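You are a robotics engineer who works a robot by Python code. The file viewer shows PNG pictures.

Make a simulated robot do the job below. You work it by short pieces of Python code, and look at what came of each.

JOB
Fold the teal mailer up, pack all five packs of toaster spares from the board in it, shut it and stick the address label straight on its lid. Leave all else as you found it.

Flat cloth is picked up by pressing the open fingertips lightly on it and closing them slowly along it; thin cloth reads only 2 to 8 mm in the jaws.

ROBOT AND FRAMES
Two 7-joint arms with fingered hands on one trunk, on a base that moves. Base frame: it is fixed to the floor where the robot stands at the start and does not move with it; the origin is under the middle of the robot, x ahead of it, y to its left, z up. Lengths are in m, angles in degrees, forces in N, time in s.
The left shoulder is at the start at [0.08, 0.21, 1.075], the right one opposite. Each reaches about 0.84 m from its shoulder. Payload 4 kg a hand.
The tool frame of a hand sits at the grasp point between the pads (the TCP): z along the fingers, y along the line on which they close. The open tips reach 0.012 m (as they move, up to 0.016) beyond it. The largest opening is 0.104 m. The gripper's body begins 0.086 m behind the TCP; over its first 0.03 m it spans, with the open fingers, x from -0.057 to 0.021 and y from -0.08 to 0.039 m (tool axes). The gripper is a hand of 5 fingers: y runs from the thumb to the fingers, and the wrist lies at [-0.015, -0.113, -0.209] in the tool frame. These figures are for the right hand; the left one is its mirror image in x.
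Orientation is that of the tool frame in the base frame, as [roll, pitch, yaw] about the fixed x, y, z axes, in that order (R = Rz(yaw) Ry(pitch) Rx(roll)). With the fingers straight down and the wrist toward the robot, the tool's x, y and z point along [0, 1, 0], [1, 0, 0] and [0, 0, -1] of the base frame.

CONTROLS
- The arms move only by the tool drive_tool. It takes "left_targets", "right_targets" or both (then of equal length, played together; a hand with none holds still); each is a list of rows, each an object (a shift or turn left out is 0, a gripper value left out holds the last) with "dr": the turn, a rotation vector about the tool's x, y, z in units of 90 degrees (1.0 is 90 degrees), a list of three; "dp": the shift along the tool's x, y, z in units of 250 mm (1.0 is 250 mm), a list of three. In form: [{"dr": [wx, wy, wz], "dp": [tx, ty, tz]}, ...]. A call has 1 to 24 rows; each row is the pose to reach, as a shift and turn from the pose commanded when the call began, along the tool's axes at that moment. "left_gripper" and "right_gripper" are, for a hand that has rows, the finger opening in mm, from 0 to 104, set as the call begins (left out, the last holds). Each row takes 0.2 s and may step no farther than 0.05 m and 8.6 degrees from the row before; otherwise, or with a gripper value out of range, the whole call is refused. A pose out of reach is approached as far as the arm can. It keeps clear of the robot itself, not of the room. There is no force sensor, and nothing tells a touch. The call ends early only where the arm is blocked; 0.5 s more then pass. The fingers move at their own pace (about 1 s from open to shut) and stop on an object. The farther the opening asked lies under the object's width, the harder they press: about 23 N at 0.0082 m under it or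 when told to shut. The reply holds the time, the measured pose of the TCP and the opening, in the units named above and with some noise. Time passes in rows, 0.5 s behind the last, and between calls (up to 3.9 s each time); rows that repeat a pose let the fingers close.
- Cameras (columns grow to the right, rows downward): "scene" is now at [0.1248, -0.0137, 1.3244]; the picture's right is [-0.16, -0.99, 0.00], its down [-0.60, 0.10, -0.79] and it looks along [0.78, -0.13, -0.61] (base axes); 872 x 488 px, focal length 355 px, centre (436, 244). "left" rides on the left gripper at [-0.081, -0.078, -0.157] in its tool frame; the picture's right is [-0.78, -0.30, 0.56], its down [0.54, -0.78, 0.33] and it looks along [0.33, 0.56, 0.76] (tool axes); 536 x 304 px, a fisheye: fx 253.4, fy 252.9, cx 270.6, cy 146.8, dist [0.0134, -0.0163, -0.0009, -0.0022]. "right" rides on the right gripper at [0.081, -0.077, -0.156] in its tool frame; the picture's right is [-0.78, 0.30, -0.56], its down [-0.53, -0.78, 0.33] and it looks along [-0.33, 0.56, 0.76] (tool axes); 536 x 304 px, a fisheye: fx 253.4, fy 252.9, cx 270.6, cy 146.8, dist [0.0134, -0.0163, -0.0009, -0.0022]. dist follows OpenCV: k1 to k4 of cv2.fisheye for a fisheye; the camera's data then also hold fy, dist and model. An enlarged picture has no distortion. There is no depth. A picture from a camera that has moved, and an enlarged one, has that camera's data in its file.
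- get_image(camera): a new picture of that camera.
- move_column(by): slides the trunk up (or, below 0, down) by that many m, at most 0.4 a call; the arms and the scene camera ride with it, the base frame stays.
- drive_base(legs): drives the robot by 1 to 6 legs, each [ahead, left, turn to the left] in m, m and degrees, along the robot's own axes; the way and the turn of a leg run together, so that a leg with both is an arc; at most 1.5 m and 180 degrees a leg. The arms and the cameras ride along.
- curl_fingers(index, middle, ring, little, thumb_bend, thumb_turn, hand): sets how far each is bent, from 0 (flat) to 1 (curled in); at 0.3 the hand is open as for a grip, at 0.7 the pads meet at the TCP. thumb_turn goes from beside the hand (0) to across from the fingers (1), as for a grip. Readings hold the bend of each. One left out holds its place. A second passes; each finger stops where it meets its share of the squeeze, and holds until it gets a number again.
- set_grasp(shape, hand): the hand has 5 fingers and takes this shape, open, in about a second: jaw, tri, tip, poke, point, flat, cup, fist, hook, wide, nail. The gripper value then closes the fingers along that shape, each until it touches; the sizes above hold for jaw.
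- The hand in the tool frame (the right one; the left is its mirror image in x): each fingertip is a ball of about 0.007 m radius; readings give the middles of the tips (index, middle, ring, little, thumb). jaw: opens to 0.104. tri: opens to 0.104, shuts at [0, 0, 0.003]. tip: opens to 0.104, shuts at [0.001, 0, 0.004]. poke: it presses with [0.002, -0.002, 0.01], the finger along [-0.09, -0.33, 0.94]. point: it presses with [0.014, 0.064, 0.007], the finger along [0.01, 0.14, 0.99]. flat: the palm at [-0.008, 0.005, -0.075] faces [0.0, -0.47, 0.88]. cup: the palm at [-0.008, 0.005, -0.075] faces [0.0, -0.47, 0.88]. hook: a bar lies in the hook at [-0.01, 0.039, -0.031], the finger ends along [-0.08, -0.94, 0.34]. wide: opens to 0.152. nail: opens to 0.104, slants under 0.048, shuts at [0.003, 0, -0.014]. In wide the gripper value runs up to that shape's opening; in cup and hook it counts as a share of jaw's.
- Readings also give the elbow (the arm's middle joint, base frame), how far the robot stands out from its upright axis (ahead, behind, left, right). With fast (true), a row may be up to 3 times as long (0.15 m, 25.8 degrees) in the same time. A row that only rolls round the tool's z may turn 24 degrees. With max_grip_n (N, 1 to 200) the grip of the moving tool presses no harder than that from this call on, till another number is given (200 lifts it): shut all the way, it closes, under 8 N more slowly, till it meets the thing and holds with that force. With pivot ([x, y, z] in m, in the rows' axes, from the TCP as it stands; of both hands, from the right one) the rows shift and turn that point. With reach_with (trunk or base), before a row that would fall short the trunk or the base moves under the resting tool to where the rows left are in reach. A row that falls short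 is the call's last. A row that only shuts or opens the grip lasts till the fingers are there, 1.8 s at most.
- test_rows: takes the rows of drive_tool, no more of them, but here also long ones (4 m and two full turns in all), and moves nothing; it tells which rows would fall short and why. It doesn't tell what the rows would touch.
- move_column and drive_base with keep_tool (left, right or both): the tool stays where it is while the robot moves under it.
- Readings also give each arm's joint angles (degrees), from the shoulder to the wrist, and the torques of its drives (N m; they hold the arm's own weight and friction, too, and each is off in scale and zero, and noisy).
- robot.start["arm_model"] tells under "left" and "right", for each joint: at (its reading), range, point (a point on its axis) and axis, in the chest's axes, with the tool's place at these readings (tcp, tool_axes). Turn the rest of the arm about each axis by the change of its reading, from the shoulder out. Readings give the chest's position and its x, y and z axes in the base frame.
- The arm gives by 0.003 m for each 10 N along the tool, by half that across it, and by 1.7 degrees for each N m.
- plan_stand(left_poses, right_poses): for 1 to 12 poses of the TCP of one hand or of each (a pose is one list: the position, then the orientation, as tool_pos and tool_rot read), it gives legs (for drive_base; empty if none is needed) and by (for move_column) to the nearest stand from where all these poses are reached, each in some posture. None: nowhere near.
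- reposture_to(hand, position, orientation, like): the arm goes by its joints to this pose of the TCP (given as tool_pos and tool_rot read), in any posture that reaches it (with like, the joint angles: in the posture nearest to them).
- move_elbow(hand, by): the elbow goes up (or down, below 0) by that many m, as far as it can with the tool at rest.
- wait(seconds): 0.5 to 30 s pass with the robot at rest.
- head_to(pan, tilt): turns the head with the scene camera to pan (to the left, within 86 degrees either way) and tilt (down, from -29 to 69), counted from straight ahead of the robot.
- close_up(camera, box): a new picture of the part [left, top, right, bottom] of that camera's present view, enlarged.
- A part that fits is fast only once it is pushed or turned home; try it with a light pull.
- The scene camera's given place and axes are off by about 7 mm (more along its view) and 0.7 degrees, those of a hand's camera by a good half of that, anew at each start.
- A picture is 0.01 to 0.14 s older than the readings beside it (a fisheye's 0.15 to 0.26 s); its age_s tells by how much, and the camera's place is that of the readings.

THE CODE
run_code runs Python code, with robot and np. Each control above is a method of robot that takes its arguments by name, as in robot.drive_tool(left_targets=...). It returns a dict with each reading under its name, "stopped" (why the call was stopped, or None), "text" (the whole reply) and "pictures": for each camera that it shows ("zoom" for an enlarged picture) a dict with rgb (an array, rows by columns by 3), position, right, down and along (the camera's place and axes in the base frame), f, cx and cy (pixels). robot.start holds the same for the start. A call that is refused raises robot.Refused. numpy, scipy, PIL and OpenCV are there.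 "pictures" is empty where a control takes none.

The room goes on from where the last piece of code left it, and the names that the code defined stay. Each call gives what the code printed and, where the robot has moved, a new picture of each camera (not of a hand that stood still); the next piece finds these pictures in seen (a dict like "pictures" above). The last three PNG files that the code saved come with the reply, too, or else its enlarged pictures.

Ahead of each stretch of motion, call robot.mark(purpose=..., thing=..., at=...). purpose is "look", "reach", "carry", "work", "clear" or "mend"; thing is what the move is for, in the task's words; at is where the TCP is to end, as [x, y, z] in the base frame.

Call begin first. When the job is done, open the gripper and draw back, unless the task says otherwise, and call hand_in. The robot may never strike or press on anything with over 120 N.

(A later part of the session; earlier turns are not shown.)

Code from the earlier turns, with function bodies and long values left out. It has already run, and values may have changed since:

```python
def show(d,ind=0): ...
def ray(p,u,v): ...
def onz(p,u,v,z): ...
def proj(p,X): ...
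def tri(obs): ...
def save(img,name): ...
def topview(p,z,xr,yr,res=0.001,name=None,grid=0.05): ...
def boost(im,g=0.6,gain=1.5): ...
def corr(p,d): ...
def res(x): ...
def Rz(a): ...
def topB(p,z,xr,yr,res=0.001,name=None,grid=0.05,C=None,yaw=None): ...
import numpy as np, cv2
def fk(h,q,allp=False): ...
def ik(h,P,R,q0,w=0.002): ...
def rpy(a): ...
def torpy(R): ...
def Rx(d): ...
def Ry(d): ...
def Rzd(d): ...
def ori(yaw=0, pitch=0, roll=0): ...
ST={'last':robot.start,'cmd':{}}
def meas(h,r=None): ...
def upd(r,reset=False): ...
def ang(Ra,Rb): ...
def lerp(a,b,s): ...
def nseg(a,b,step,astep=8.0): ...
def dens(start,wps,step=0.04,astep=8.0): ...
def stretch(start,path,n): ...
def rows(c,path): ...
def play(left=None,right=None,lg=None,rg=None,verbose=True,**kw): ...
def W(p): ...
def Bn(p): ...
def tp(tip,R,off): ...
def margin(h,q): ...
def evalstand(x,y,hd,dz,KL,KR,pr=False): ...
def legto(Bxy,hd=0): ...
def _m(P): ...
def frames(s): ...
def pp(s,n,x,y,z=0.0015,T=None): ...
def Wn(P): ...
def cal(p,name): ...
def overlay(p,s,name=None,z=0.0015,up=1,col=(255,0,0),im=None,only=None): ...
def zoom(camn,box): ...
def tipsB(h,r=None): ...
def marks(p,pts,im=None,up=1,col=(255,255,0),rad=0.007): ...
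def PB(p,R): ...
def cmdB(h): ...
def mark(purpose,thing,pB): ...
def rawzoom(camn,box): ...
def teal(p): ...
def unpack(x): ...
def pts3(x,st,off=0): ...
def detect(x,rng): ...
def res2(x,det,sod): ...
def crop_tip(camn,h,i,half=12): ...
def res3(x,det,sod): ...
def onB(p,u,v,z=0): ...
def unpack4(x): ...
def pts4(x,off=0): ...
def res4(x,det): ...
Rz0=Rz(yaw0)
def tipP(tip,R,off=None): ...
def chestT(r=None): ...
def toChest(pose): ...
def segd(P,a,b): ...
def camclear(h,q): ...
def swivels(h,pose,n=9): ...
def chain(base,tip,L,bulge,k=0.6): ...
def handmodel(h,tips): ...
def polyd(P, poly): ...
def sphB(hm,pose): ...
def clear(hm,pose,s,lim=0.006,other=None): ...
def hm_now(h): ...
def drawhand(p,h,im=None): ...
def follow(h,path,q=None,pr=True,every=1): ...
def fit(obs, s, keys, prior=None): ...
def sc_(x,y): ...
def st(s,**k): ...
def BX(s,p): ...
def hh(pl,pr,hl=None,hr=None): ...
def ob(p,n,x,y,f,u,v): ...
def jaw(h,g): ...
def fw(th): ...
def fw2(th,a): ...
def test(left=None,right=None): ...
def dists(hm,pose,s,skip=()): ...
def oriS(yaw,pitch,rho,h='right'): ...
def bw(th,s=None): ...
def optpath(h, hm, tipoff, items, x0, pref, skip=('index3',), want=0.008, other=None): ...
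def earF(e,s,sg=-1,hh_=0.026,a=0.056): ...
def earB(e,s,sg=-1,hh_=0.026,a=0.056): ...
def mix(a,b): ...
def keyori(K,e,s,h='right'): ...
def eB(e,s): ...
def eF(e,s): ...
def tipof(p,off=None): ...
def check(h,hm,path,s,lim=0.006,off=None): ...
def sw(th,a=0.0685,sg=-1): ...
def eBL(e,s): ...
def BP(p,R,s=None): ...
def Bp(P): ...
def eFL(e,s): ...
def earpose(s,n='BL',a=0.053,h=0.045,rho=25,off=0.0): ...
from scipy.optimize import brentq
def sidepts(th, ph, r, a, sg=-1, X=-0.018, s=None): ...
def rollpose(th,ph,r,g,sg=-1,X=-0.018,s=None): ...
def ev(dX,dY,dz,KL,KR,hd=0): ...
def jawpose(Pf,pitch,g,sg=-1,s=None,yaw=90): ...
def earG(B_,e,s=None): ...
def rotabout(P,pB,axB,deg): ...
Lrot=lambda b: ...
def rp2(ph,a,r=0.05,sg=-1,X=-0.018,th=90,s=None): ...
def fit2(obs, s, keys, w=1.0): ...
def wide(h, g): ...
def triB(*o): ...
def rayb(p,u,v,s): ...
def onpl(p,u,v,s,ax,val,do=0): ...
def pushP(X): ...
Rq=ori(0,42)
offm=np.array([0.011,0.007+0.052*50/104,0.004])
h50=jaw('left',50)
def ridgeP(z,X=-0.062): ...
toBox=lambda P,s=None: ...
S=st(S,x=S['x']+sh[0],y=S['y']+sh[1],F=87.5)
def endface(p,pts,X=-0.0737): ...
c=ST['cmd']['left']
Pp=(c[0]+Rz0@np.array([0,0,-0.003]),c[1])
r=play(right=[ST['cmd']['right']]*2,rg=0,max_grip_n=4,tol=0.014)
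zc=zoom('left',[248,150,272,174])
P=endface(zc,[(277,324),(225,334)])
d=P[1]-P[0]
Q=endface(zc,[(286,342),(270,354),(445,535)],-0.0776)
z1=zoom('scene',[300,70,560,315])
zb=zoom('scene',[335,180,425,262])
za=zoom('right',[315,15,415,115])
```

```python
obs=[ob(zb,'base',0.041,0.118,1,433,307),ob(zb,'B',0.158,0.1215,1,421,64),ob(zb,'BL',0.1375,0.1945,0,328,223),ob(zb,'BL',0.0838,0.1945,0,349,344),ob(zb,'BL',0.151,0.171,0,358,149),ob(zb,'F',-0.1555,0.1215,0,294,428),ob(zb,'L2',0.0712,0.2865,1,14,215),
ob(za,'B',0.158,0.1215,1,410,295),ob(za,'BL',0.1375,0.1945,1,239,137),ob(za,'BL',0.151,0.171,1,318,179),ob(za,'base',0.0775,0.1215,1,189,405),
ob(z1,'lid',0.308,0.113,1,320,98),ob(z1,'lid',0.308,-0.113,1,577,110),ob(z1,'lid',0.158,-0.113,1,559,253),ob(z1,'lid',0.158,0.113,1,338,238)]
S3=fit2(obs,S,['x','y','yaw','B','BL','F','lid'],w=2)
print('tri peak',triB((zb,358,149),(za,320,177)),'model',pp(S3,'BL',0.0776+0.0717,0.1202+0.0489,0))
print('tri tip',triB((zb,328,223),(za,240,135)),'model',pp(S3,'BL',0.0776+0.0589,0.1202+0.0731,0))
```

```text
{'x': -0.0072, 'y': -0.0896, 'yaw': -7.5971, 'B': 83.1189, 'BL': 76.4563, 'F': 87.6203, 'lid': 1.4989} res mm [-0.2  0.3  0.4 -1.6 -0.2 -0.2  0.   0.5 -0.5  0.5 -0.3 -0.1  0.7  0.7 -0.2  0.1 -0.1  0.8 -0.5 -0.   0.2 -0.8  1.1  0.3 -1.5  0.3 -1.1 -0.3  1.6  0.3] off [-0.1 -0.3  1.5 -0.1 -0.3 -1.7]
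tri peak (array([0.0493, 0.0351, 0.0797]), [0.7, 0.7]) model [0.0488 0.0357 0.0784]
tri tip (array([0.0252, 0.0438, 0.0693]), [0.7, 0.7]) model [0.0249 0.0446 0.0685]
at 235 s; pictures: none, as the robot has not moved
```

```python
S=st(S3,R1=68,R2=112)
Rb_=ori(10,20)
def earP(b,dz): return PB(*tp(pp(st(S,B=b),'BL',0.0776+0.0723,0.1202+0.042,0)+[0,0,0.0078+dz],Rb_,offm))
c=ST['cmd']['left']; q1=(c[0]+Rz0@np.array([-0.012,0.006,0.035]),c[1])
E0=earP(83.1,0.005); q2=(W(BX(S,[-0.075,-0.04,0.135])),lerp(c,E0,0.6)[1]); q3=(E0[0]+Rz0@np.array([-0.03,-0.03,0.04]),E0[1]); q4=(E0[0]+np.array([0,0,0.015]),E0[1])
pP=dens(c,[q1,q2,q3,q4,E0],step=0.045); check('left',h50,pP,S,0.008,off=False); _=follow('left',pP,every=2)
print(clear(h50,earP(90.5,-0.009),st(S,B=90.5),0.01))
r=play(right=[ST['cmd']['right']],rg=0,max_grip_n=12,tol=0.014)
mark('reach','back-left ear of the mailer',Bp(E0)[0])
r=play(left=pP,max_grip_n=200)
print(tipsB('left').round(4),np.round(r['left_fingertips'],4))
za=zoom('right',[315,15,415,115]); save(boost(za['rgb'],0.6,1.3),'c.png')
zc=zoom('left',[200,70,330,200]); save(boost(zc['rgb'],0.5,1.6),'b.png')
zd=zoom('scene',[470,225,530,290]); save(boost(zd['rgb'],0.5,1.6),'a.png')
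```

```text
left 10 [0.026 0.017 0.084] BL:middle3:4
0 [  1.  44. -86. 104. -34. -91.  77.] e0 cam0.116 elbow [-0.3   0.13  0.09]
2 [ -2.  36. -62. 109. -30. -93.  58.] e0 cam0.116 elbow [-0.33  0.12  0.06]
4 [ -6.  35. -42. 108. -26. -93.  45.] e0 cam0.116 elbow [-0.35  0.1   0.06]
6 [ -7.  35. -27. 104. -22. -89.  35.] e0 cam0.116 elbow [-0.35  0.1   0.06]
8 [ -7.  35. -17.  98. -20. -83.  29.] e0 cam0.116 elbow [-0.35  0.09  0.06]
10 [ -6.  33. -14.  95. -19. -76.  27.] e0 cam0.116 elbow [-0.36  0.1   0.05]
BL:middle3:-9
right err mm (bench axes) [-0.3  0.2  1.2] deg 0.1 gap 0.0086 q [35.0, 71.0, -79.4, 68.4, 97.8, -70.7, -56.5]
left err mm (bench axes) [ 0.3  0.7 -1.4] deg 0.1 gap 0.0492 q [27.0, 52.9, -67.4, 95.4, 2.6, -81.3, 57.8]
[[ 0.0584  0.0161  0.0894]
 [ 0.0556  0.0346  0.0899]
 [ 0.0513  0.051   0.0937]
 [ 0.0477  0.064   0.1051]
 [-0.003   0.0124  0.0686]] [[-0.007   0.0316  0.004 ]
 [ 0.0117  0.0322  0.0037]
 [ 0.0286  0.0323 -0.0004]
 [ 0.042   0.0349 -0.0116]
 [ 0.0001 -0.0329  0.0028]]
at 239 s; pictures: scene, left, c.png, b.png, a.png
```

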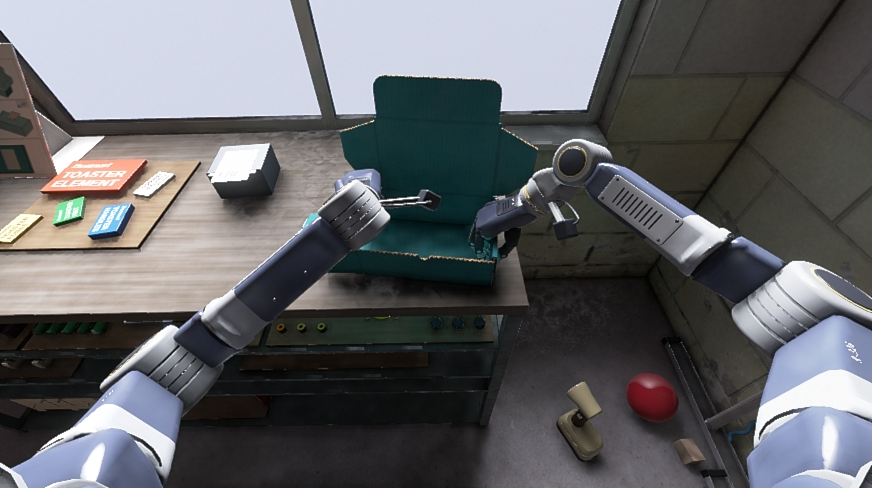

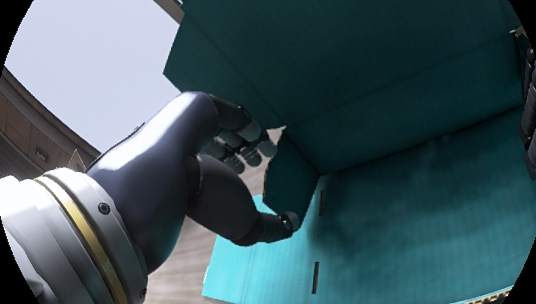

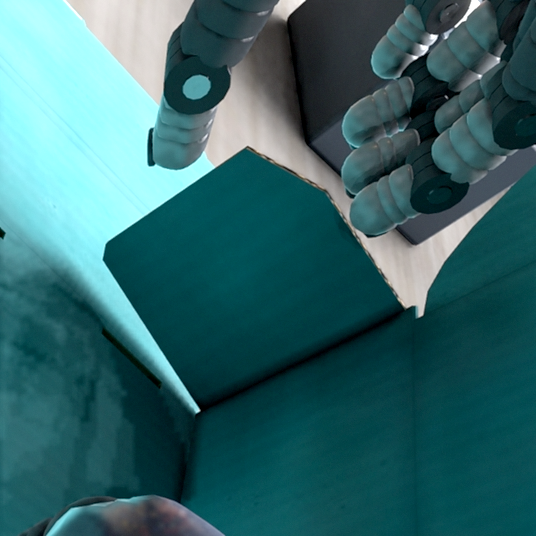

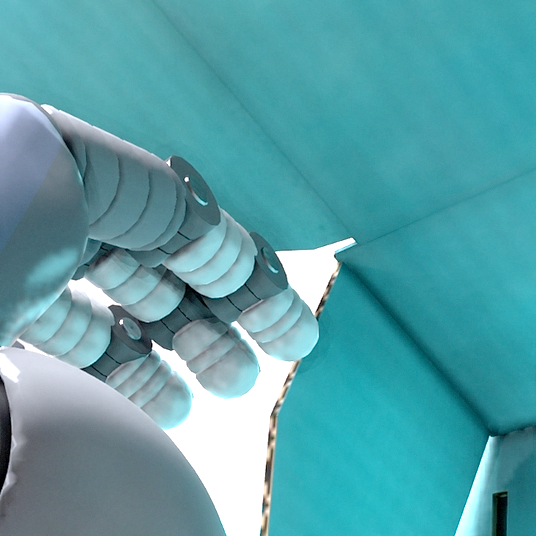

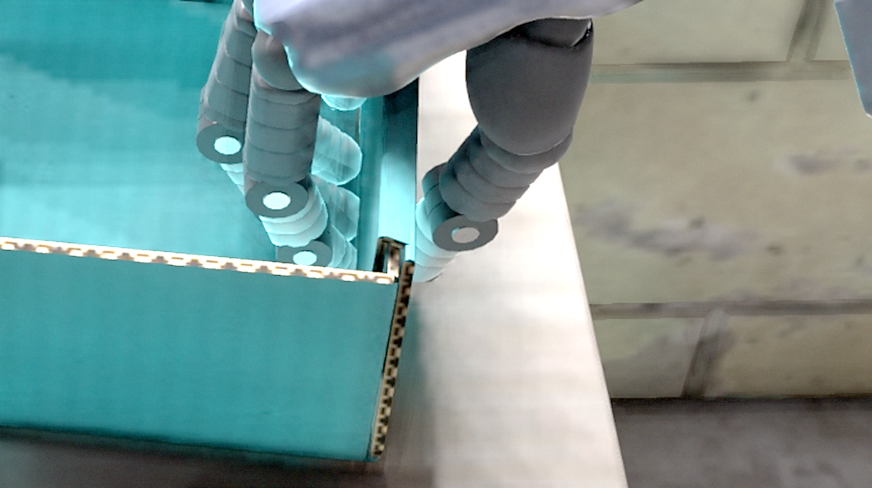

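```python
pk,e1=triB((zc,274,413),(za,328,192)); rt,e2=triB((zc,338,266),(za,404,307)); ti,e3=triB((zc,290,329),(za,377,208)); tm,e4=triB((zc,228,366),(za,368,172))
print('peak',pk.round(4),e1,'root',rt.round(4),e2,'index',ti.round(4),e3,'middle',tm.round(4),e4); print(tipsB('left')[:2].round(4))
tgt=rt+(pk-rt)*0.86; print('target',tgt.round(4))
```

```text
peak [0.0483 0.0271 0.0819] [2.7, 2.7] root [0.0907 0.0134 0.0787] [3.1, 3.1] index [0.0558 0.014  0.0929] [1.4, 1.4] middle [0.0555 0.0323 0.0919] [1.2, 1.2]
[[0.0584 0.0161 0.0894]
 [0.0556 0.0346 0.0899]]
target [0.0543 0.0252 0.0814]
at 239 s; pictures: none, as the robot has not moved
```

```python
zc=zoom('left',[200,70,330,200]); save(boost(zc['rgb'],0.5,1.6),'b.png')
za=zoom('right',[315,15,415,115]); save(boost(za['rgb'],0.6,1.3),'c.png')
print('L peak',onB(zc,274,413,0.0785).round(4),'root',onB(zc,338,266,0.0768).round(4),'middle',onB(zc,228,366,0.0899).round(4),'index',onB(zc,290,329,0.0894).round(4))
print('R peak',onB(za,328,192,0.0785).round(4),'root',onB(za,404,307,0.0768).round(4),'middle',onB(za,368,172,0.0899).round(4),'index',onB(za,377,208,0.0894).round(4))
```

```text
L peak [0.0483 0.0293 0.0785] root [0.0883 0.0139 0.0768] middle [0.0563 0.0339 0.0899] index [0.0583 0.0166 0.0894]
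R peak [0.0593 0.0411 0.0785] root [0.1018 0.0241 0.0768] middle [0.0622 0.0414 0.0899] index [0.066  0.0277 0.0894]
at 239 s; pictures: b.png, c.png
```

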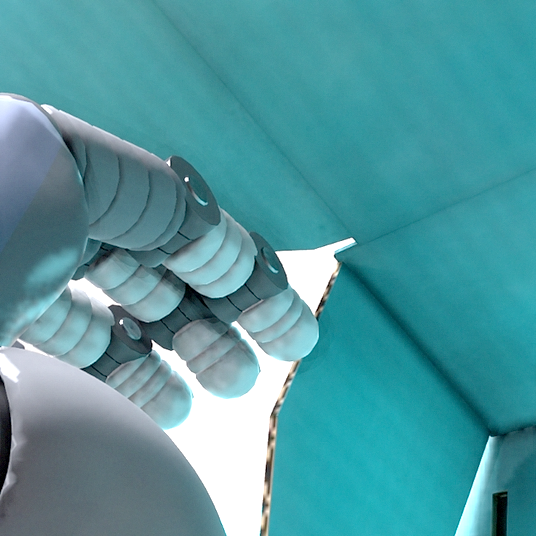

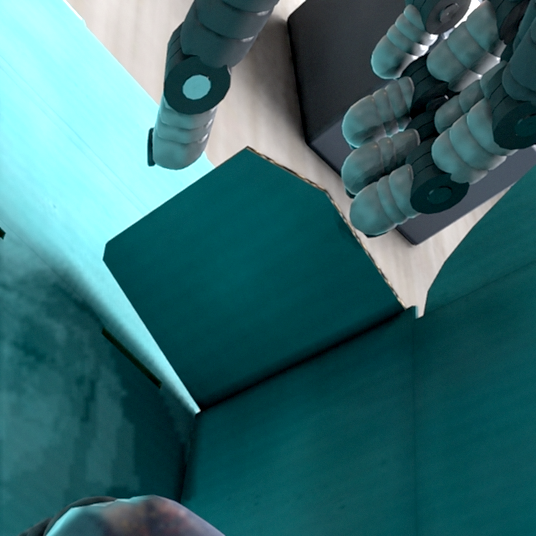

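```python
dE=Rz0@np.array([0.001,-0.0055,0])
sh_=lambda P:(P[0]+dE,P[1])
pP=[sh_(earP(83.1,0.001)),sh_(earP(83.5,-0.005)),sh_(earP(86,-0.008)),sh_(earP(88.5,-0.009)),sh_(earP(90.5,-0.009))]
mark('work','back wall of the mailer, by its left ear',Bp(pP[-1])[0])
r=play(left=pP)
print(tipsB('left').round(4),np.round(r['left_fingertips'],4),r['left_joint torques'],r['right_finger_gap'])
za=zoom('right',[315,15,415,115]); save(boost(za['rgb'],0.6,1.3),'c.png')
zc=zoom('right',[200,80,290,170]); save(boost(zc['rgb'],0.6,1.4),'b.png')
zd=zoom('scene',[470,225,530,290]); save(boost(zd['rgb'],0.5,1.6),'a.png')
```

```text
left err mm (bench axes) [1.3 1.1 7. ] deg 1.3 gap 0.0503 q [27.3, 50.4, -69.1, 96.3, -1.1, -80.6, 59.1]
[[ 0.0507  0.0123  0.0797]
 [ 0.0486  0.03    0.0812]
 [ 0.0436  0.0472  0.0842]
 [ 0.0396  0.06    0.0956]
 [-0.0102  0.0088  0.0575]] [[-0.007   0.0316  0.004 ]
 [ 0.0108  0.033   0.0031]
 [ 0.0286  0.0323 -0.0004]
 [ 0.042   0.0349 -0.0116]
 [ 0.0001 -0.0329  0.0028]] [0.71, 4.88, 0.88, 1.71, 0.87, -0.3, 0.23] 0.008
at 240 s; pictures: scene, left, c.png, b.png, a.png
```

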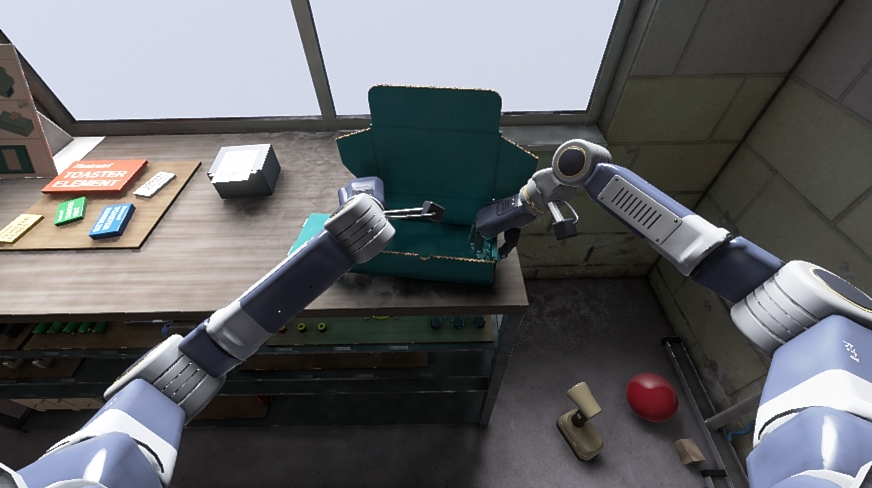

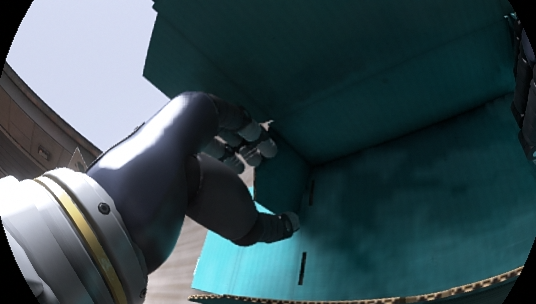

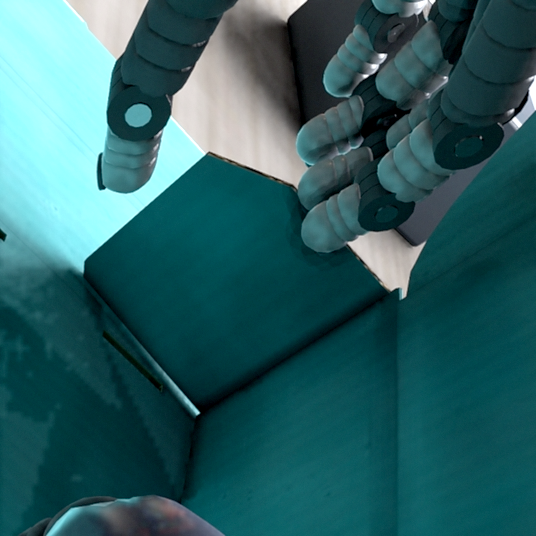

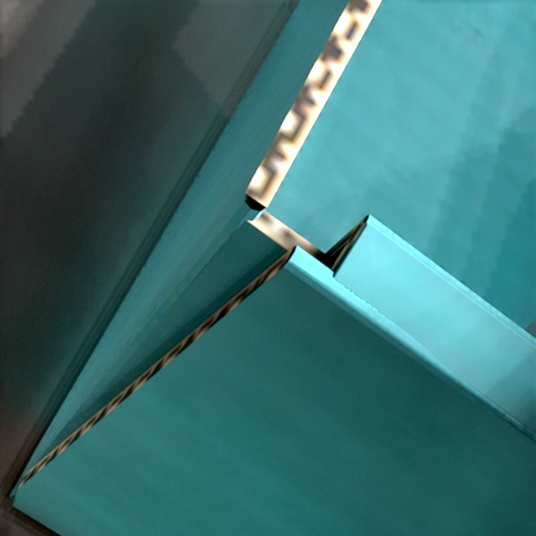

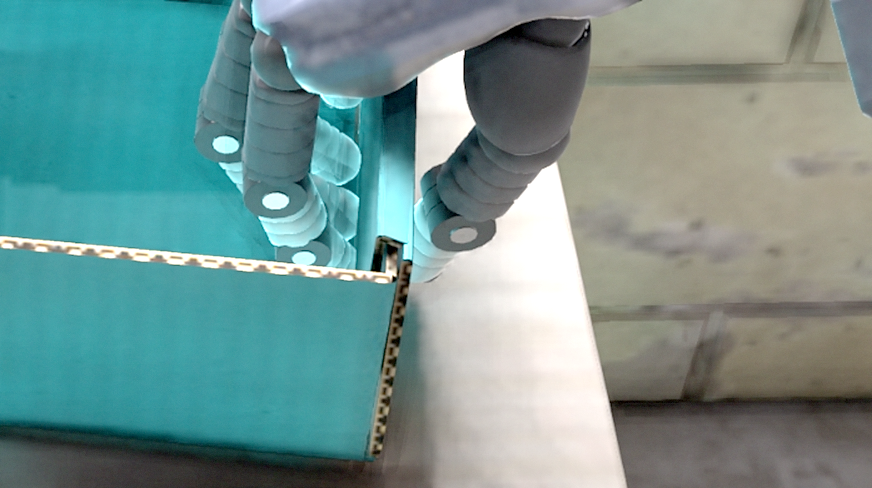

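```python
tb=[toBox(t) for t in tipsB('right')]; midY=((tb[0][1]+tb[1][1])/2+tb[4][1])/2; print(np.round(tb,4),midY)
print('corner',toBox(onB(zc,288,261,0.0801)).round(4),toBox(onB(zd,412,262,0.0801)).round(4),toBox(onB(zd,384,455,0.0015)).round(4))
S=st(S,B=90)
def ridgeP(z,X=-0.060,Y=-0.1185): return PB(*BP(np.array([X,Y,z])-Rq@offm,Rq))
c=ST['cmd']['left']; E1=ridgeP(0.097)
q1=(c[0]+Rz0@np.array([0,0,0.03]),c[1]); q2=(c[0]+Rz0@np.array([-0.04,-0.04,0.06]),c[1]); q3=(W(BX(S,[-0.085,-0.05,0.125])),lerp(c,E1,0.5)[1]); q4=(E1[0]+Rz0@np.array([-0.016,0.004,0.022]),E1[1])
pP=dens(c,[q1,q2,q3,q4,E1],step=0.045); check('left',h50,pP,S,0.008,off=False)
mark('reach','ridge of the right side of the mailer',Bp(E1)[0])
r=play(left=pP)
print([np.round(toBox(t),4) for t in tipsB('left')][1])
zc=zoom('left',[248,150,272,174]); save(boost(zc['rgb'],0.5,1.6),'b.png')
z1=zoom('scene',[300,70,560,315]); save(boost(z1['rgb']),'a.png')
```

```text
[[-0.0237 -0.1104  0.0127]
 [-0.0064 -0.1106  0.0142]
 [ 0.0092 -0.1088  0.0186]
 [ 0.0252 -0.1094  0.029 ]
 [-0.0175 -0.1301  0.0157]] -0.12028098214638733
corner [-0.0754 -0.1215  0.0801] [-0.0759 -0.123   0.0801] [-0.073  -0.1248  0.0015]
left 8 [-0.11  -0.207  0.079] R1:middle3:5 R2:middle3:5 HAND middle2-palm:14
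left err mm (bench axes) [ 0.1  1.4 -1.3] deg 0.1 gap 0.0493 q [0.5, 48.7, -90.0, 99.7, -30.1, -90.9, 83.7]
[-0.0606 -0.1173  0.0952]
at 243 s; pictures: scene, left, b.png, a.png
```

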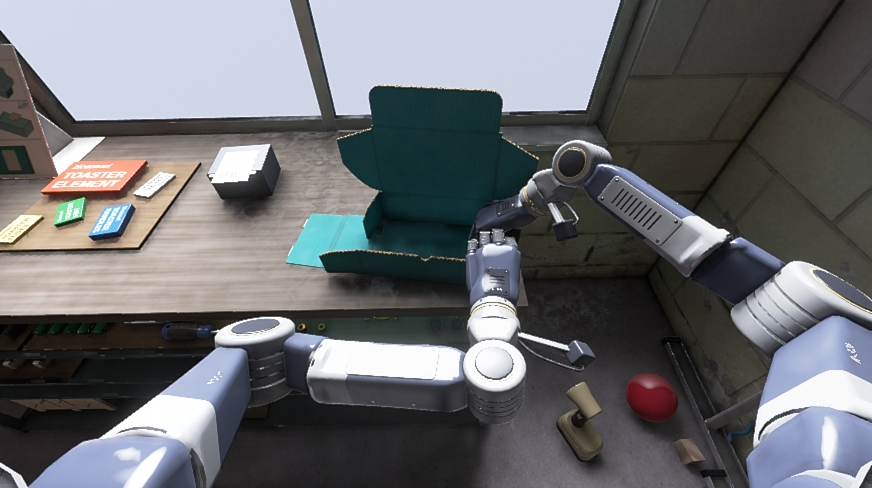

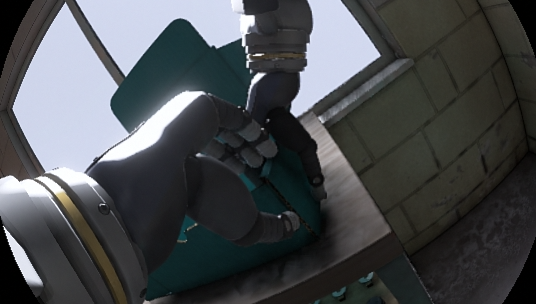

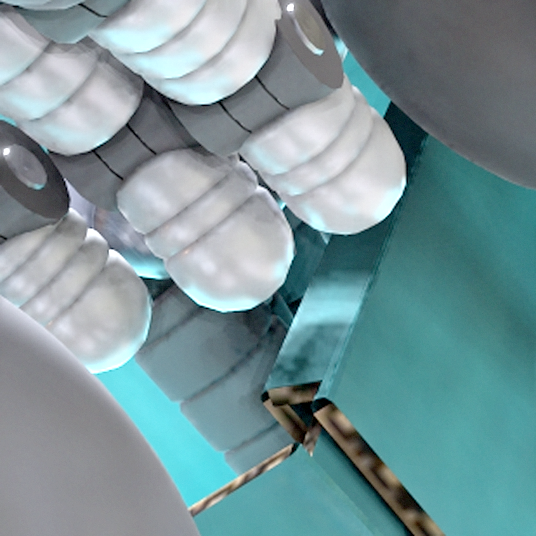

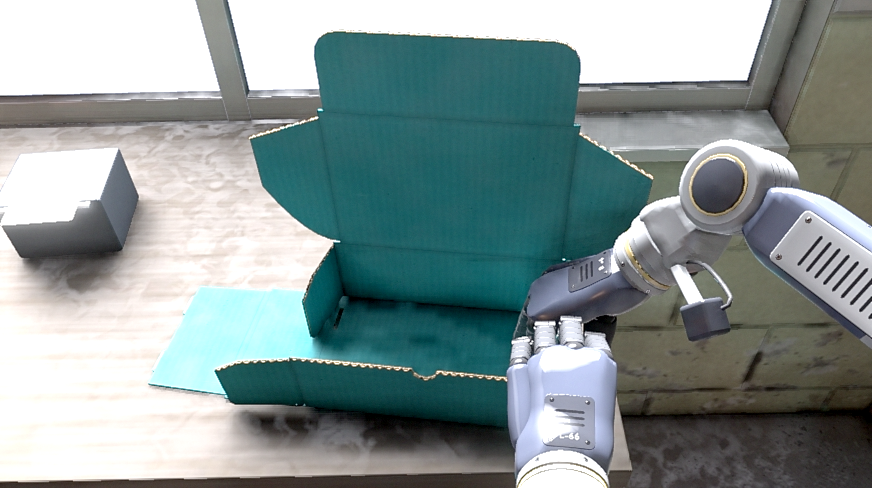

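```python
P=endface(zc,[(320,381),(267,391)]); d=P[1]-P[0]; print(P.round(4),'R1',np.degrees(np.arctan2(d[1],d[2])))
mark('work','ridge of the right side of the mailer',Bp(ridgeP(0.074))[0])
pP=dens(ST['cmd']['left'],[ridgeP(0.073,Y=-0.1178)],step=0.0065)
r=play(left=pP,tol=0.025)
print([np.round(toBox(t),4) for t in tipsB('left')][1],r['left_joint torques'],r['right_finger_gap'])
zc=zoom('left',[248,150,272,174]); save(boost(zc['rgb'],0.5,1.6),'b.png')
```

```text
[[-0.0737 -0.1208  0.0809]
 [-0.0737 -0.1153  0.0831]] R1 67.8148286298094
left err mm (bench axes) [0.1 0.2 9.5] deg 1.7 gap 0.054 q [1.1, 47.3, -93.1, 97.7, -33.6, -89.9, 87.0]
[-0.0555 -0.1171  0.09  ] [2.72, 3.1, 0.75, -0.1, 2.64, -0.38, 0.19] 0.0075
at 245 s; pictures: scene, left, b.png
```

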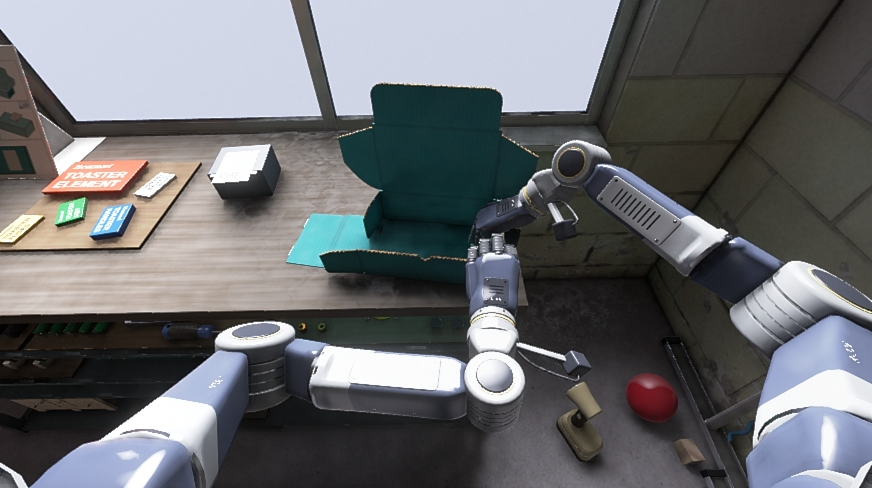

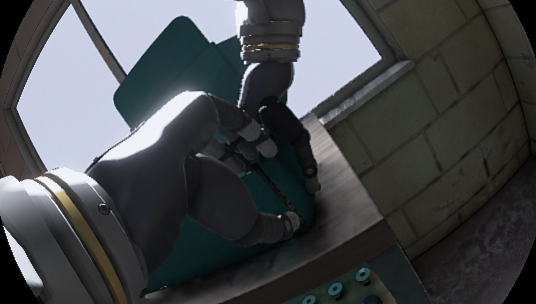

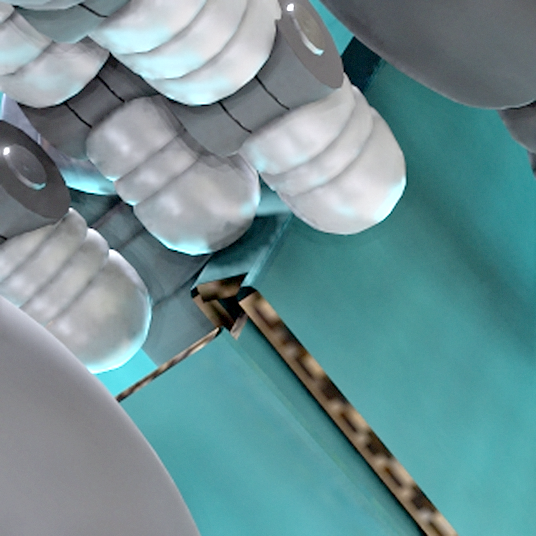

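```python
r=play(right=[ST['cmd']['right']],rg=0,max_grip_n=4,tol=0.014)
c=ST['cmd']['left']; Pp=(c[0]+Rz0@np.array([0,0.0005,-0.006]),c[1])
r=play(left=[Pp,Pp],tol=0.03,max_grip_n=200)
print([np.round(toBox(t),4) for t in tipsB('left')][1],r['left_joint torques'],r['right_finger_gap'])
zc=zoom('left',[248,150,272,174]); save(boost(zc['rgb'],0.5,1.6),'b.png')
```

```text
right err mm (bench axes) [-0.7 -0.2  1. ] deg 0.0 gap 0.0076 q [34.9, 71.0, -79.4, 68.2, 97.8, -70.8, -56.5]
left err mm (bench axes) [-0.5 -0.1 15.1] deg 3.0 gap 0.0521 q [1.4, 47.1, -93.6, 97.2, -34.8, -89.6, 87.6]
[-0.0578 -0.117   0.0861] [0.46, -2.28, -2.46, -0.67, 5.75, -0.14, 0.11] 0.0073
at 247 s; pictures: scene, b.png
```

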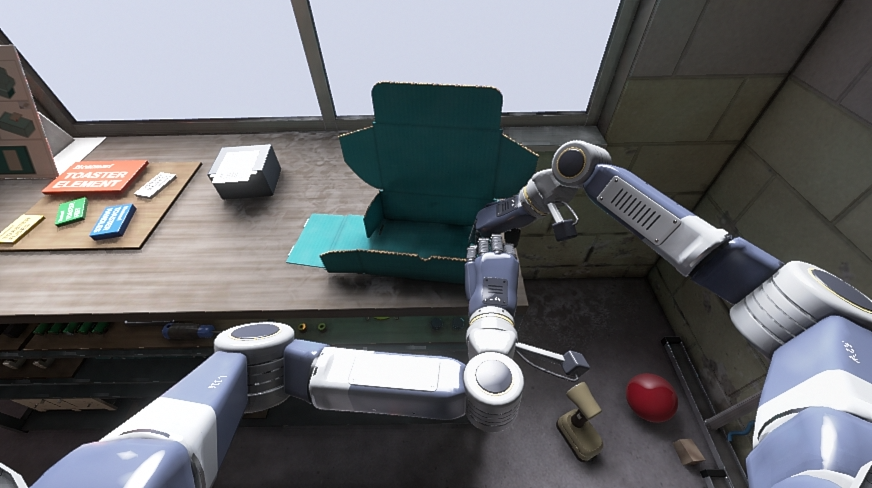

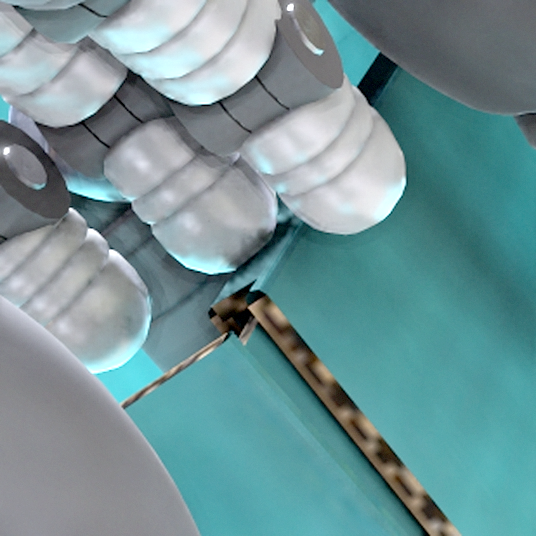

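```python
mark('clear','right side of the mailer',Bp(ridgeP(0.10))[0])
r=play(right=[ST['cmd']['right']],rg=30,max_grip_n=200,tol=0.014)
r=play(left=dens(ST['cmd']['left'],[ridgeP(0.104)],step=0.014),tol=0.03)
zc=zoom('left',[248,158,272,182]); save(boost(zc['rgb'],0.5,1.6),'b.png')
za=zoom('right',[170,20,400,250]); save(boost(za['rgb'],0.5,1.8),'c.png')
z1=zoom('scene',[300,70,560,315]); save(boost(z1['rgb']),'a.png')
```

```text
right err mm (bench axes) [-0.5  0.3  0.5] deg 0.1 gap 0.0285 q [34.9, 70.9, -79.4, 68.2, 97.7, -70.6, -56.5]
left err mm (bench axes) [ 1.1  0.4 -0.8] deg 0.1 gap 0.0484 q [-0.1, 49.8, -89.2, 100.2, -28.9, -91.6, 83.0]
at 251 s; pictures: scene, right, left, b.png, c.png, a.png
```

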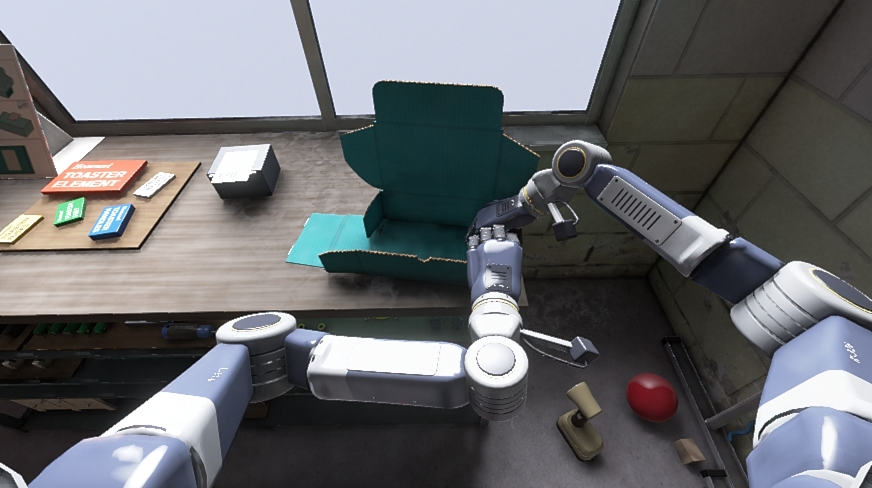

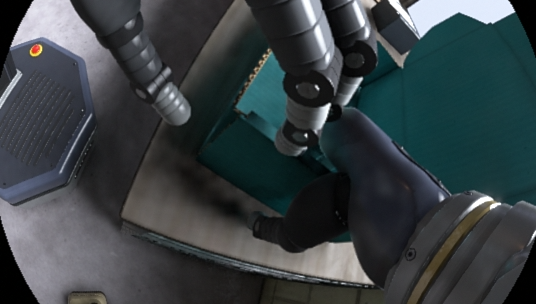

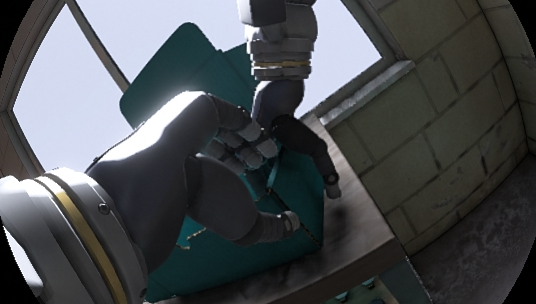

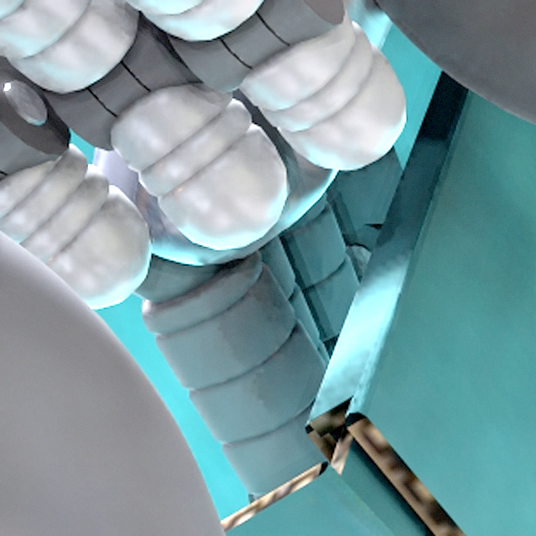

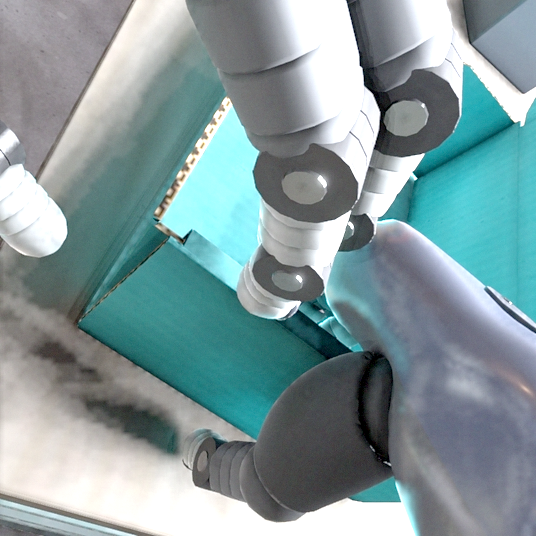

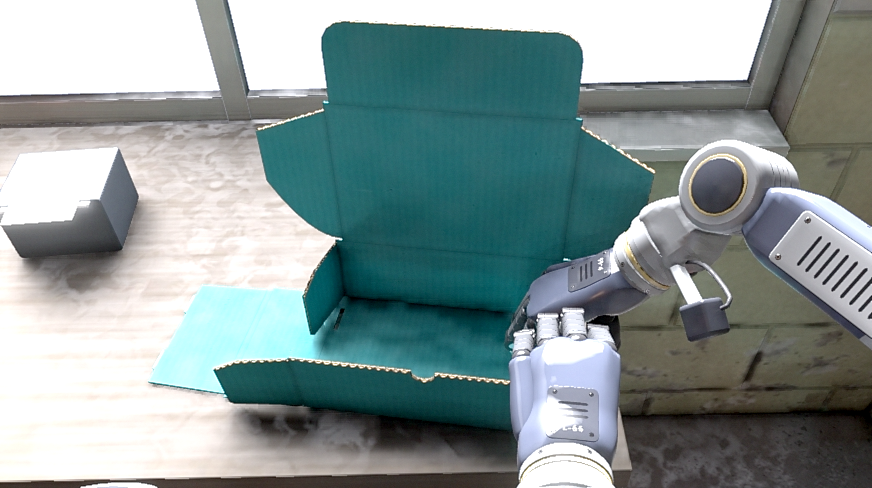

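```python
obs=[ob(z1,'lid',0.308,0.113,1,324,102),ob(z1,'lid',0.308,-0.113,1,582,119),ob(z1,'lid',0.158,0.113,1,342,237),ob(z1,'WR',0.277,-0.183,1,655,171),ob(z1,'WL',0.277,0.183,1,257,129),ob(z1,'base',0.041,0.118,1,339,318),ob(z1,'F',-0.1555,0.1215,0,290,359),ob(z1,'FL',-0.1375,0.1945,0,214,369),ob(z1,'L2',0.0712,0.2865,1,203,286),ob(z1,'L2',-0.0712,0.2865,1,149,381),ob(z1,'BL',0.0838,0.1945,0,310,334),ob(z1,'BL',0.1375,0.1945,0,303,297),
ob(za,'R',-0.0785,-0.1245,-1,78,327),ob(za,'R',-0.0785,-0.204,-1,168,240),ob(za,'F',-0.1555,-0.1215,-1,153,214),ob(za,'B',0.158,0.1215,1,519,124)]
S=fit2(obs,st(S,R1=90,R2=90,R=90,B=86,F=86),['x','y','yaw','B','BL','F','FL','lid','WR','WL'],w=2)
print([np.round(toBox(t),4) for t in tipsB('right')])
for X in (-0.012,-0.005):
  for pit in (0,-12,12):
    P=PB(*BP([X,-0.1197,0.060],ori(90,pit))); print(X,pit,clear(jaw('right',10),P,S,0.02))
```

```text
{'x': -0.0044, 'y': -0.0902, 'yaw': -9.3771, 'B': 87.4708, 'BL': 75.8269, 'F': 85.9268, 'FL': -6.0277, 'lid': -0.4757, 'WR': 18.2247, 'WL': -0.9821} res mm [ 0.4  0.4 -0.7  0.2  1.7  2.4 -0.6 -0.4 -0.5 -0.3  0.2  0.2 -1.  -0.   0.2  0.1 -0.5 -1.3 -0.   0.1  0.7 -0.1 -0.3 -1.3 -0.8 -0.4  0.5  0.3 -0.5  1.2  0.8
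 -1.2] off [1.2 0.2 0.1 0. ]
[array([-0.0213, -0.0999,  0.0127]), array([-0.0049, -0.0996,  0.0125]), array([ 0.0105, -0.0975,  0.0161]), array([ 0.0266, -0.0961,  0.0286]), array([-0.014 , -0.1456,  0.0138])]
-0.012 0 FR:thumb3:3 BR:ring3:4 R:thumb3:-0 R1:little3:4 R2:middle3:-1
-0.012 -12 FR:index3:2 BR:ring3:4 R:thumb3:-0 R1:little3:8 R2:middle3:-2
-0.012 12 FR:thumb3:2 BR:little3:3 R:thumb3:-1 R1:little3:0 R2:little3:-1
-0.005 0 FR:thumb3:3 BR:middle3:4 R:thumb3:-0 R1:little3:4 R2:middle3:-1
-0.005 -12 FR:index3:2 BR:middle3:2 R:thumb3:-0 R1:little3:8 R2:middle3:-2
-0.005 12 FR:thumb3:2 BR:little3:3 WR:palm:17 R:thumb3:-1 R1:little3:0 R2:little3:-1
at 251 s; pictures: none, as the robot has not moved
```

```python
LW=PB(np.array([-0.108,0.078,0.118]),ori(8,8))
c=ST['cmd']['left']; q1=(c[0]+Rz0@np.array([-0.025,0.015,0.02]),c[1]); q2=(W([-0.135,-0.08,0.125]),lerp(c,LW,0.5)[1])
pLft=dens(c,[q1,q2,LW],step=0.045)
RH=PB(*BP([-0.008,-0.1210,0.060],ori(90,0)))
pRt=[ST['cmd']['right']]*2+dens(ST['cmd']['right'],[RH],step=0.012); pRt+=[RH]*(len(pLft)-len(pRt))
check('left',h50,pLft,S,0.01,off=False); print(len(pLft),len(pRt),hh(pLft,pRt))
mark('reach','right wall and front-left ear of the mailer',Bp(LW)[0])
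r=play(left=pLft,right=pRt)
r=play(right=[RH],rg=0)
RH2=PB(np.array([-0.043,-0.2135,0.061]),ori(91.5,0))
mark('work','mailer, turned square to the bench',Bp(RH2)[0])
r=play(right=dens(RH,[RH2],astep=3))
print(np.round(r['right_fingertips'],4))
z1=zoom('scene',[280,70,560,315]); save(boost(z1['rgb']),'a.png')
z4=zoom('left',[170,50,420,304]); save(boost(z4['rgb'],0.6,1.4),'b.png')
za=zoom('right',[170,60,400,290]); save(boost(za['rgb'],0.5,1.8),'c.png')
```

```text
8 8 0.043
left err mm (bench axes) [ 0.5 -0.5  0.5] deg 0.1 gap 0.0489 q [42.6, 49.8, -62.8, 122.1, 19.5, -103.8, 47.1]
right err mm (bench axes) [ 1.4 -0.4  1.4] deg 0.3 gap 0.0313 q [34.9, 74.8, -76.0, 69.1, 99.2, -73.3, -52.5]
right err mm (bench axes) [ 1.4 -0.1  1.9] deg 0.4 gap 0.0055 q [34.9, 74.9, -75.9, 69.1, 99.2, -73.4, -52.5]
right err mm (bench axes) [-0.8 -1.8  1.4] deg 0.3 gap 0.0025 q [33.9, 75.8, -75.5, 66.3, 103.9, -79.5, -63.7]
[[ 0.0082  0.0092  0.0053]
 [-0.0109  0.0075  0.003 ]
 [-0.0289  0.0064 -0.0011]
 [-0.0418  0.0056 -0.0127]
 [ 0.0024 -0.0091  0.0034]]
at 256 s; pictures: scene, right, left, a.png, b.png, c.png
```

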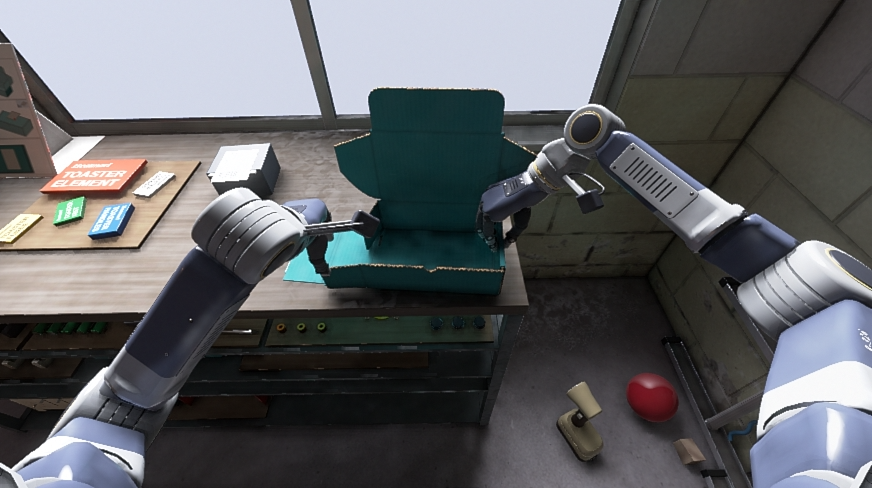

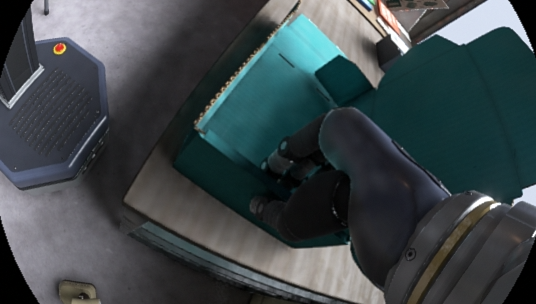

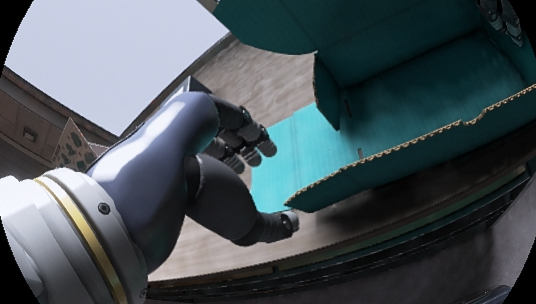

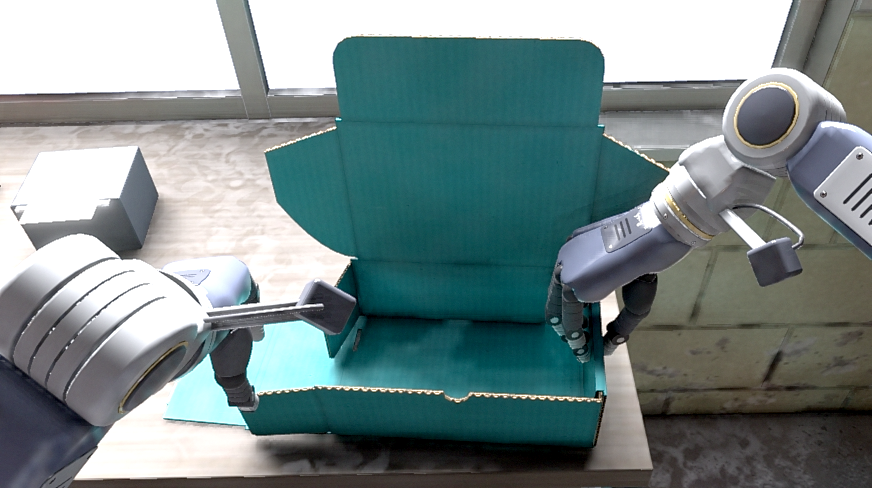

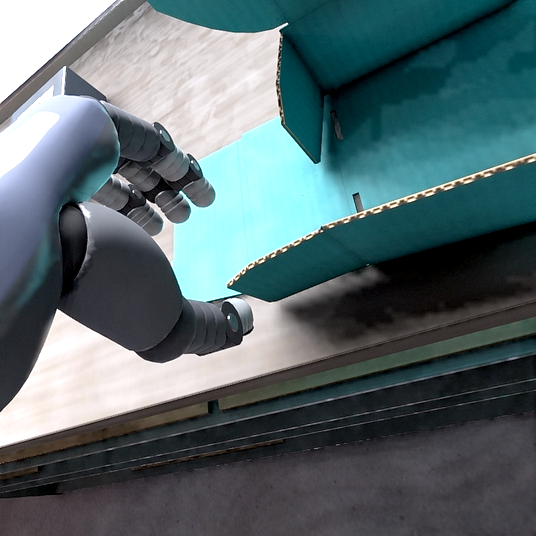

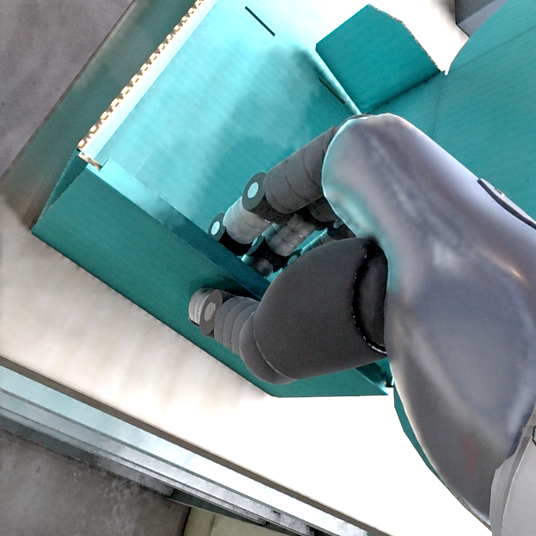

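```python
obs=[ob(z1,'lid',0.308,0.113,1,336,119),ob(z1,'lid',0.308,-0.113,1,604,126),ob(z1,'lid',0.158,0.113,1,356,257),ob(z1,'WL',0.277,0.183,1,265,153),ob(z1,'base',0.041,0.118,1,358,339),ob(z1,'F',-0.1555,0.1215,0,316,387),ob(z1,'F',-0.1555,-0.1215,0,600,400),ob(z1,'L2',-0.0712,0.2865,1,164,419),ob(z1,'BL',0.0838,0.1945,0,331,358),ob(z1,'R',-0.0785,-0.1245,0,595,446),
ob(z4,'base',0.041,0.118,1,337,125),ob(z4,'F',-0.1555,0.1215,0,323,228),ob(z4,'FL',-0.1375,0.1945,0,229,286),ob(z4,'FL',-0.0838,0.1945,-1,270,302),ob(z4,'BL',0.1375,0.1945,0,282,122),ob(z4,'BL',0.0838,0.1945,0,317,163),ob(z4,'B',0.158,0.1215,1,281,30),
ob(za,'R',-0.0785,-0.1245,-1,32,231),ob(za,'F',-0.1555,-0.1215,-1,78,148),ob(za,'R',0.0785,-0.1245,-1,273,396),ob(za,'base',-0.041,0.118,1,260,21)]
S=fit2(obs,st(S,yaw=-3,x=-0.03),['x','y','yaw','B','BL','F','FL','lid'],w=2)
S0=dict(S)
def eartouch(n,P,r,s):
    # ear angle at which its outer face touches a ball at P (bench frame)
    sx=1 if n[0]=='B' else -1
    def f(e):
        R,t=frames(st(s,**{n:e}))[n]; return (R.T@(P-t))[2]+r+0.0015
    es=np.arange(-30,175,5.); v=[f(e) for e in es]
    for i in range(len(es)-1):
        if v[i]*v[i+1]<=0:
            e=brentq(f,es[i],es[i+1]); R,t=frames(st(s,**{n:e}))[n]; q=R.T@(P-t)
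            if q[1]>0.12: return round(e),round(q[1]-0.1202,3),round(sx*q[0]-0.0776,3)
    return None
def stroke(pts,g,yaw=6,pitch=0):
    out=[]
    for x,y,z in pts:
        R=ori(yaw,pitch); out.append(PB(*BP(np.array([x,y,z])-R@np.array([0,-(0.008+g/2000),0.003]),R)))
    return out
G=60
pts=[(-0.103,0.172,0.052),(-0.085,0.174,0.052),(-0.068,0.173,0.052),(-0.054,0.166,0.052),(-0.044,0.153,0.052),(-0.039,0.135,0.052),(-0.038,0.115,0.052),(-0.038,0.097,0.052),(-0.038,0.083,0.052),(-0.038,0.072,0.052),(-0.038,0.066,0.052)]
for P,q in zip(stroke(pts,G),pts):
    th=Bn(P[0]+P[1]@[0,-(0.008+G/2000),0.003]); ix=Bn(P[0]+P[1]@[-0.006,0.007+G/2000,0.003]); a=eartouch('FL',th,0.0095,S); b=eartouch('BL',ix,0.009,S)
    s_=st(S,FL=max(-6,a[0]),BL=max(76,b[0]) if b else 76)
    print(q,a,b,clear(jaw('left',G),P,s_,0.004,other=(hm_now('right'),meas('right'))))
```

```text
{'x': -0.0275, 'y': -0.0954, 'yaw': -4.4353, 'B': 86.9436, 'BL': 76.8951, 'F': 86.1246, 'FL': -4.922, 'lid': 1.0171} res mm [ 0.1  1.5 -1.1  0.3  2.2  1.  -0.7 -2.3 -1.3  0.3  0.1  0.3  1.7 -0.3 -0.5 -0.2 -0.3 -0.4 -0.4 -0.  -0.7  0.3  1.6  0.3 -0.3 -0.9  0.7  0.7  0.8  0.3 -0.2
  0.4 -1.7 -0.5 -0.3 -0.4 -0.2  0.4 -1.3  0.2  2.4  0.4] off [ 0.8 -0.2 -0.5 -1.5 -1.7 -1.6]
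(-0.103, 0.172, 0.052) (-12, np.float64(0.055), np.float64(0.052)) (69, np.float64(0.12), np.float64(0.045)) 
(-0.085, 0.174, 0.052) (8, np.float64(0.053), np.float64(0.051)) (64, np.float64(0.105), np.float64(0.046)) FL:thumb3:1
(-0.068, 0.173, 0.052) (26, np.float64(0.053), np.float64(0.05)) (60, np.float64(0.091), np.float64(0.047)) FL:thumb3:1
(-0.054, 0.166, 0.052) (42, np.float64(0.052), np.float64(0.049)) (59, np.float64(0.075), np.float64(0.047)) FL:thumb3:1
(-0.044, 0.153, 0.052) (61, np.float64(0.048), np.float64(0.048)) (65, np.float64(0.059), np.float64(0.048)) FL:thumb2:-2
(-0.039, 0.135, 0.052) (85, np.float64(0.043), np.float64(0.048)) (82, np.float64(0.046), np.float64(0.048)) FL:thumb2:-7 BL:index3:1
(-0.038, 0.115, 0.052) (112, np.float64(0.042), np.float64(0.048)) (108, np.float64(0.042), np.float64(0.048)) FL:thumb2:-11 BL:index2:-2
(-0.038, 0.097, 0.052) (131, np.float64(0.047), np.float64(0.048)) (129, np.float64(0.047), np.float64(0.048)) FL:thumb2:-10 BL:index2:-5
(-0.038, 0.083, 0.052) (142, np.float64(0.056), np.float64(0.048)) (140, np.float64(0.055), np.float64(0.048)) FL:thumb2:-9 BL:index2:-6
(-0.038, 0.072, 0.052) (148, np.float64(0.064), np.float64(0.048)) (147, np.float64(0.062), np.float64(0.048)) FL:thumb3:-9 BL:index2:-7
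(-0.038, 0.066, 0.052) (151, np.float64(0.068), np.float64(0.048)) (149, np.float64(0.067), np.float64(0.048)) FL:thumb3:-8 BL:index2:-8
at 256 s; pictures: none, as the robot has not moved
```

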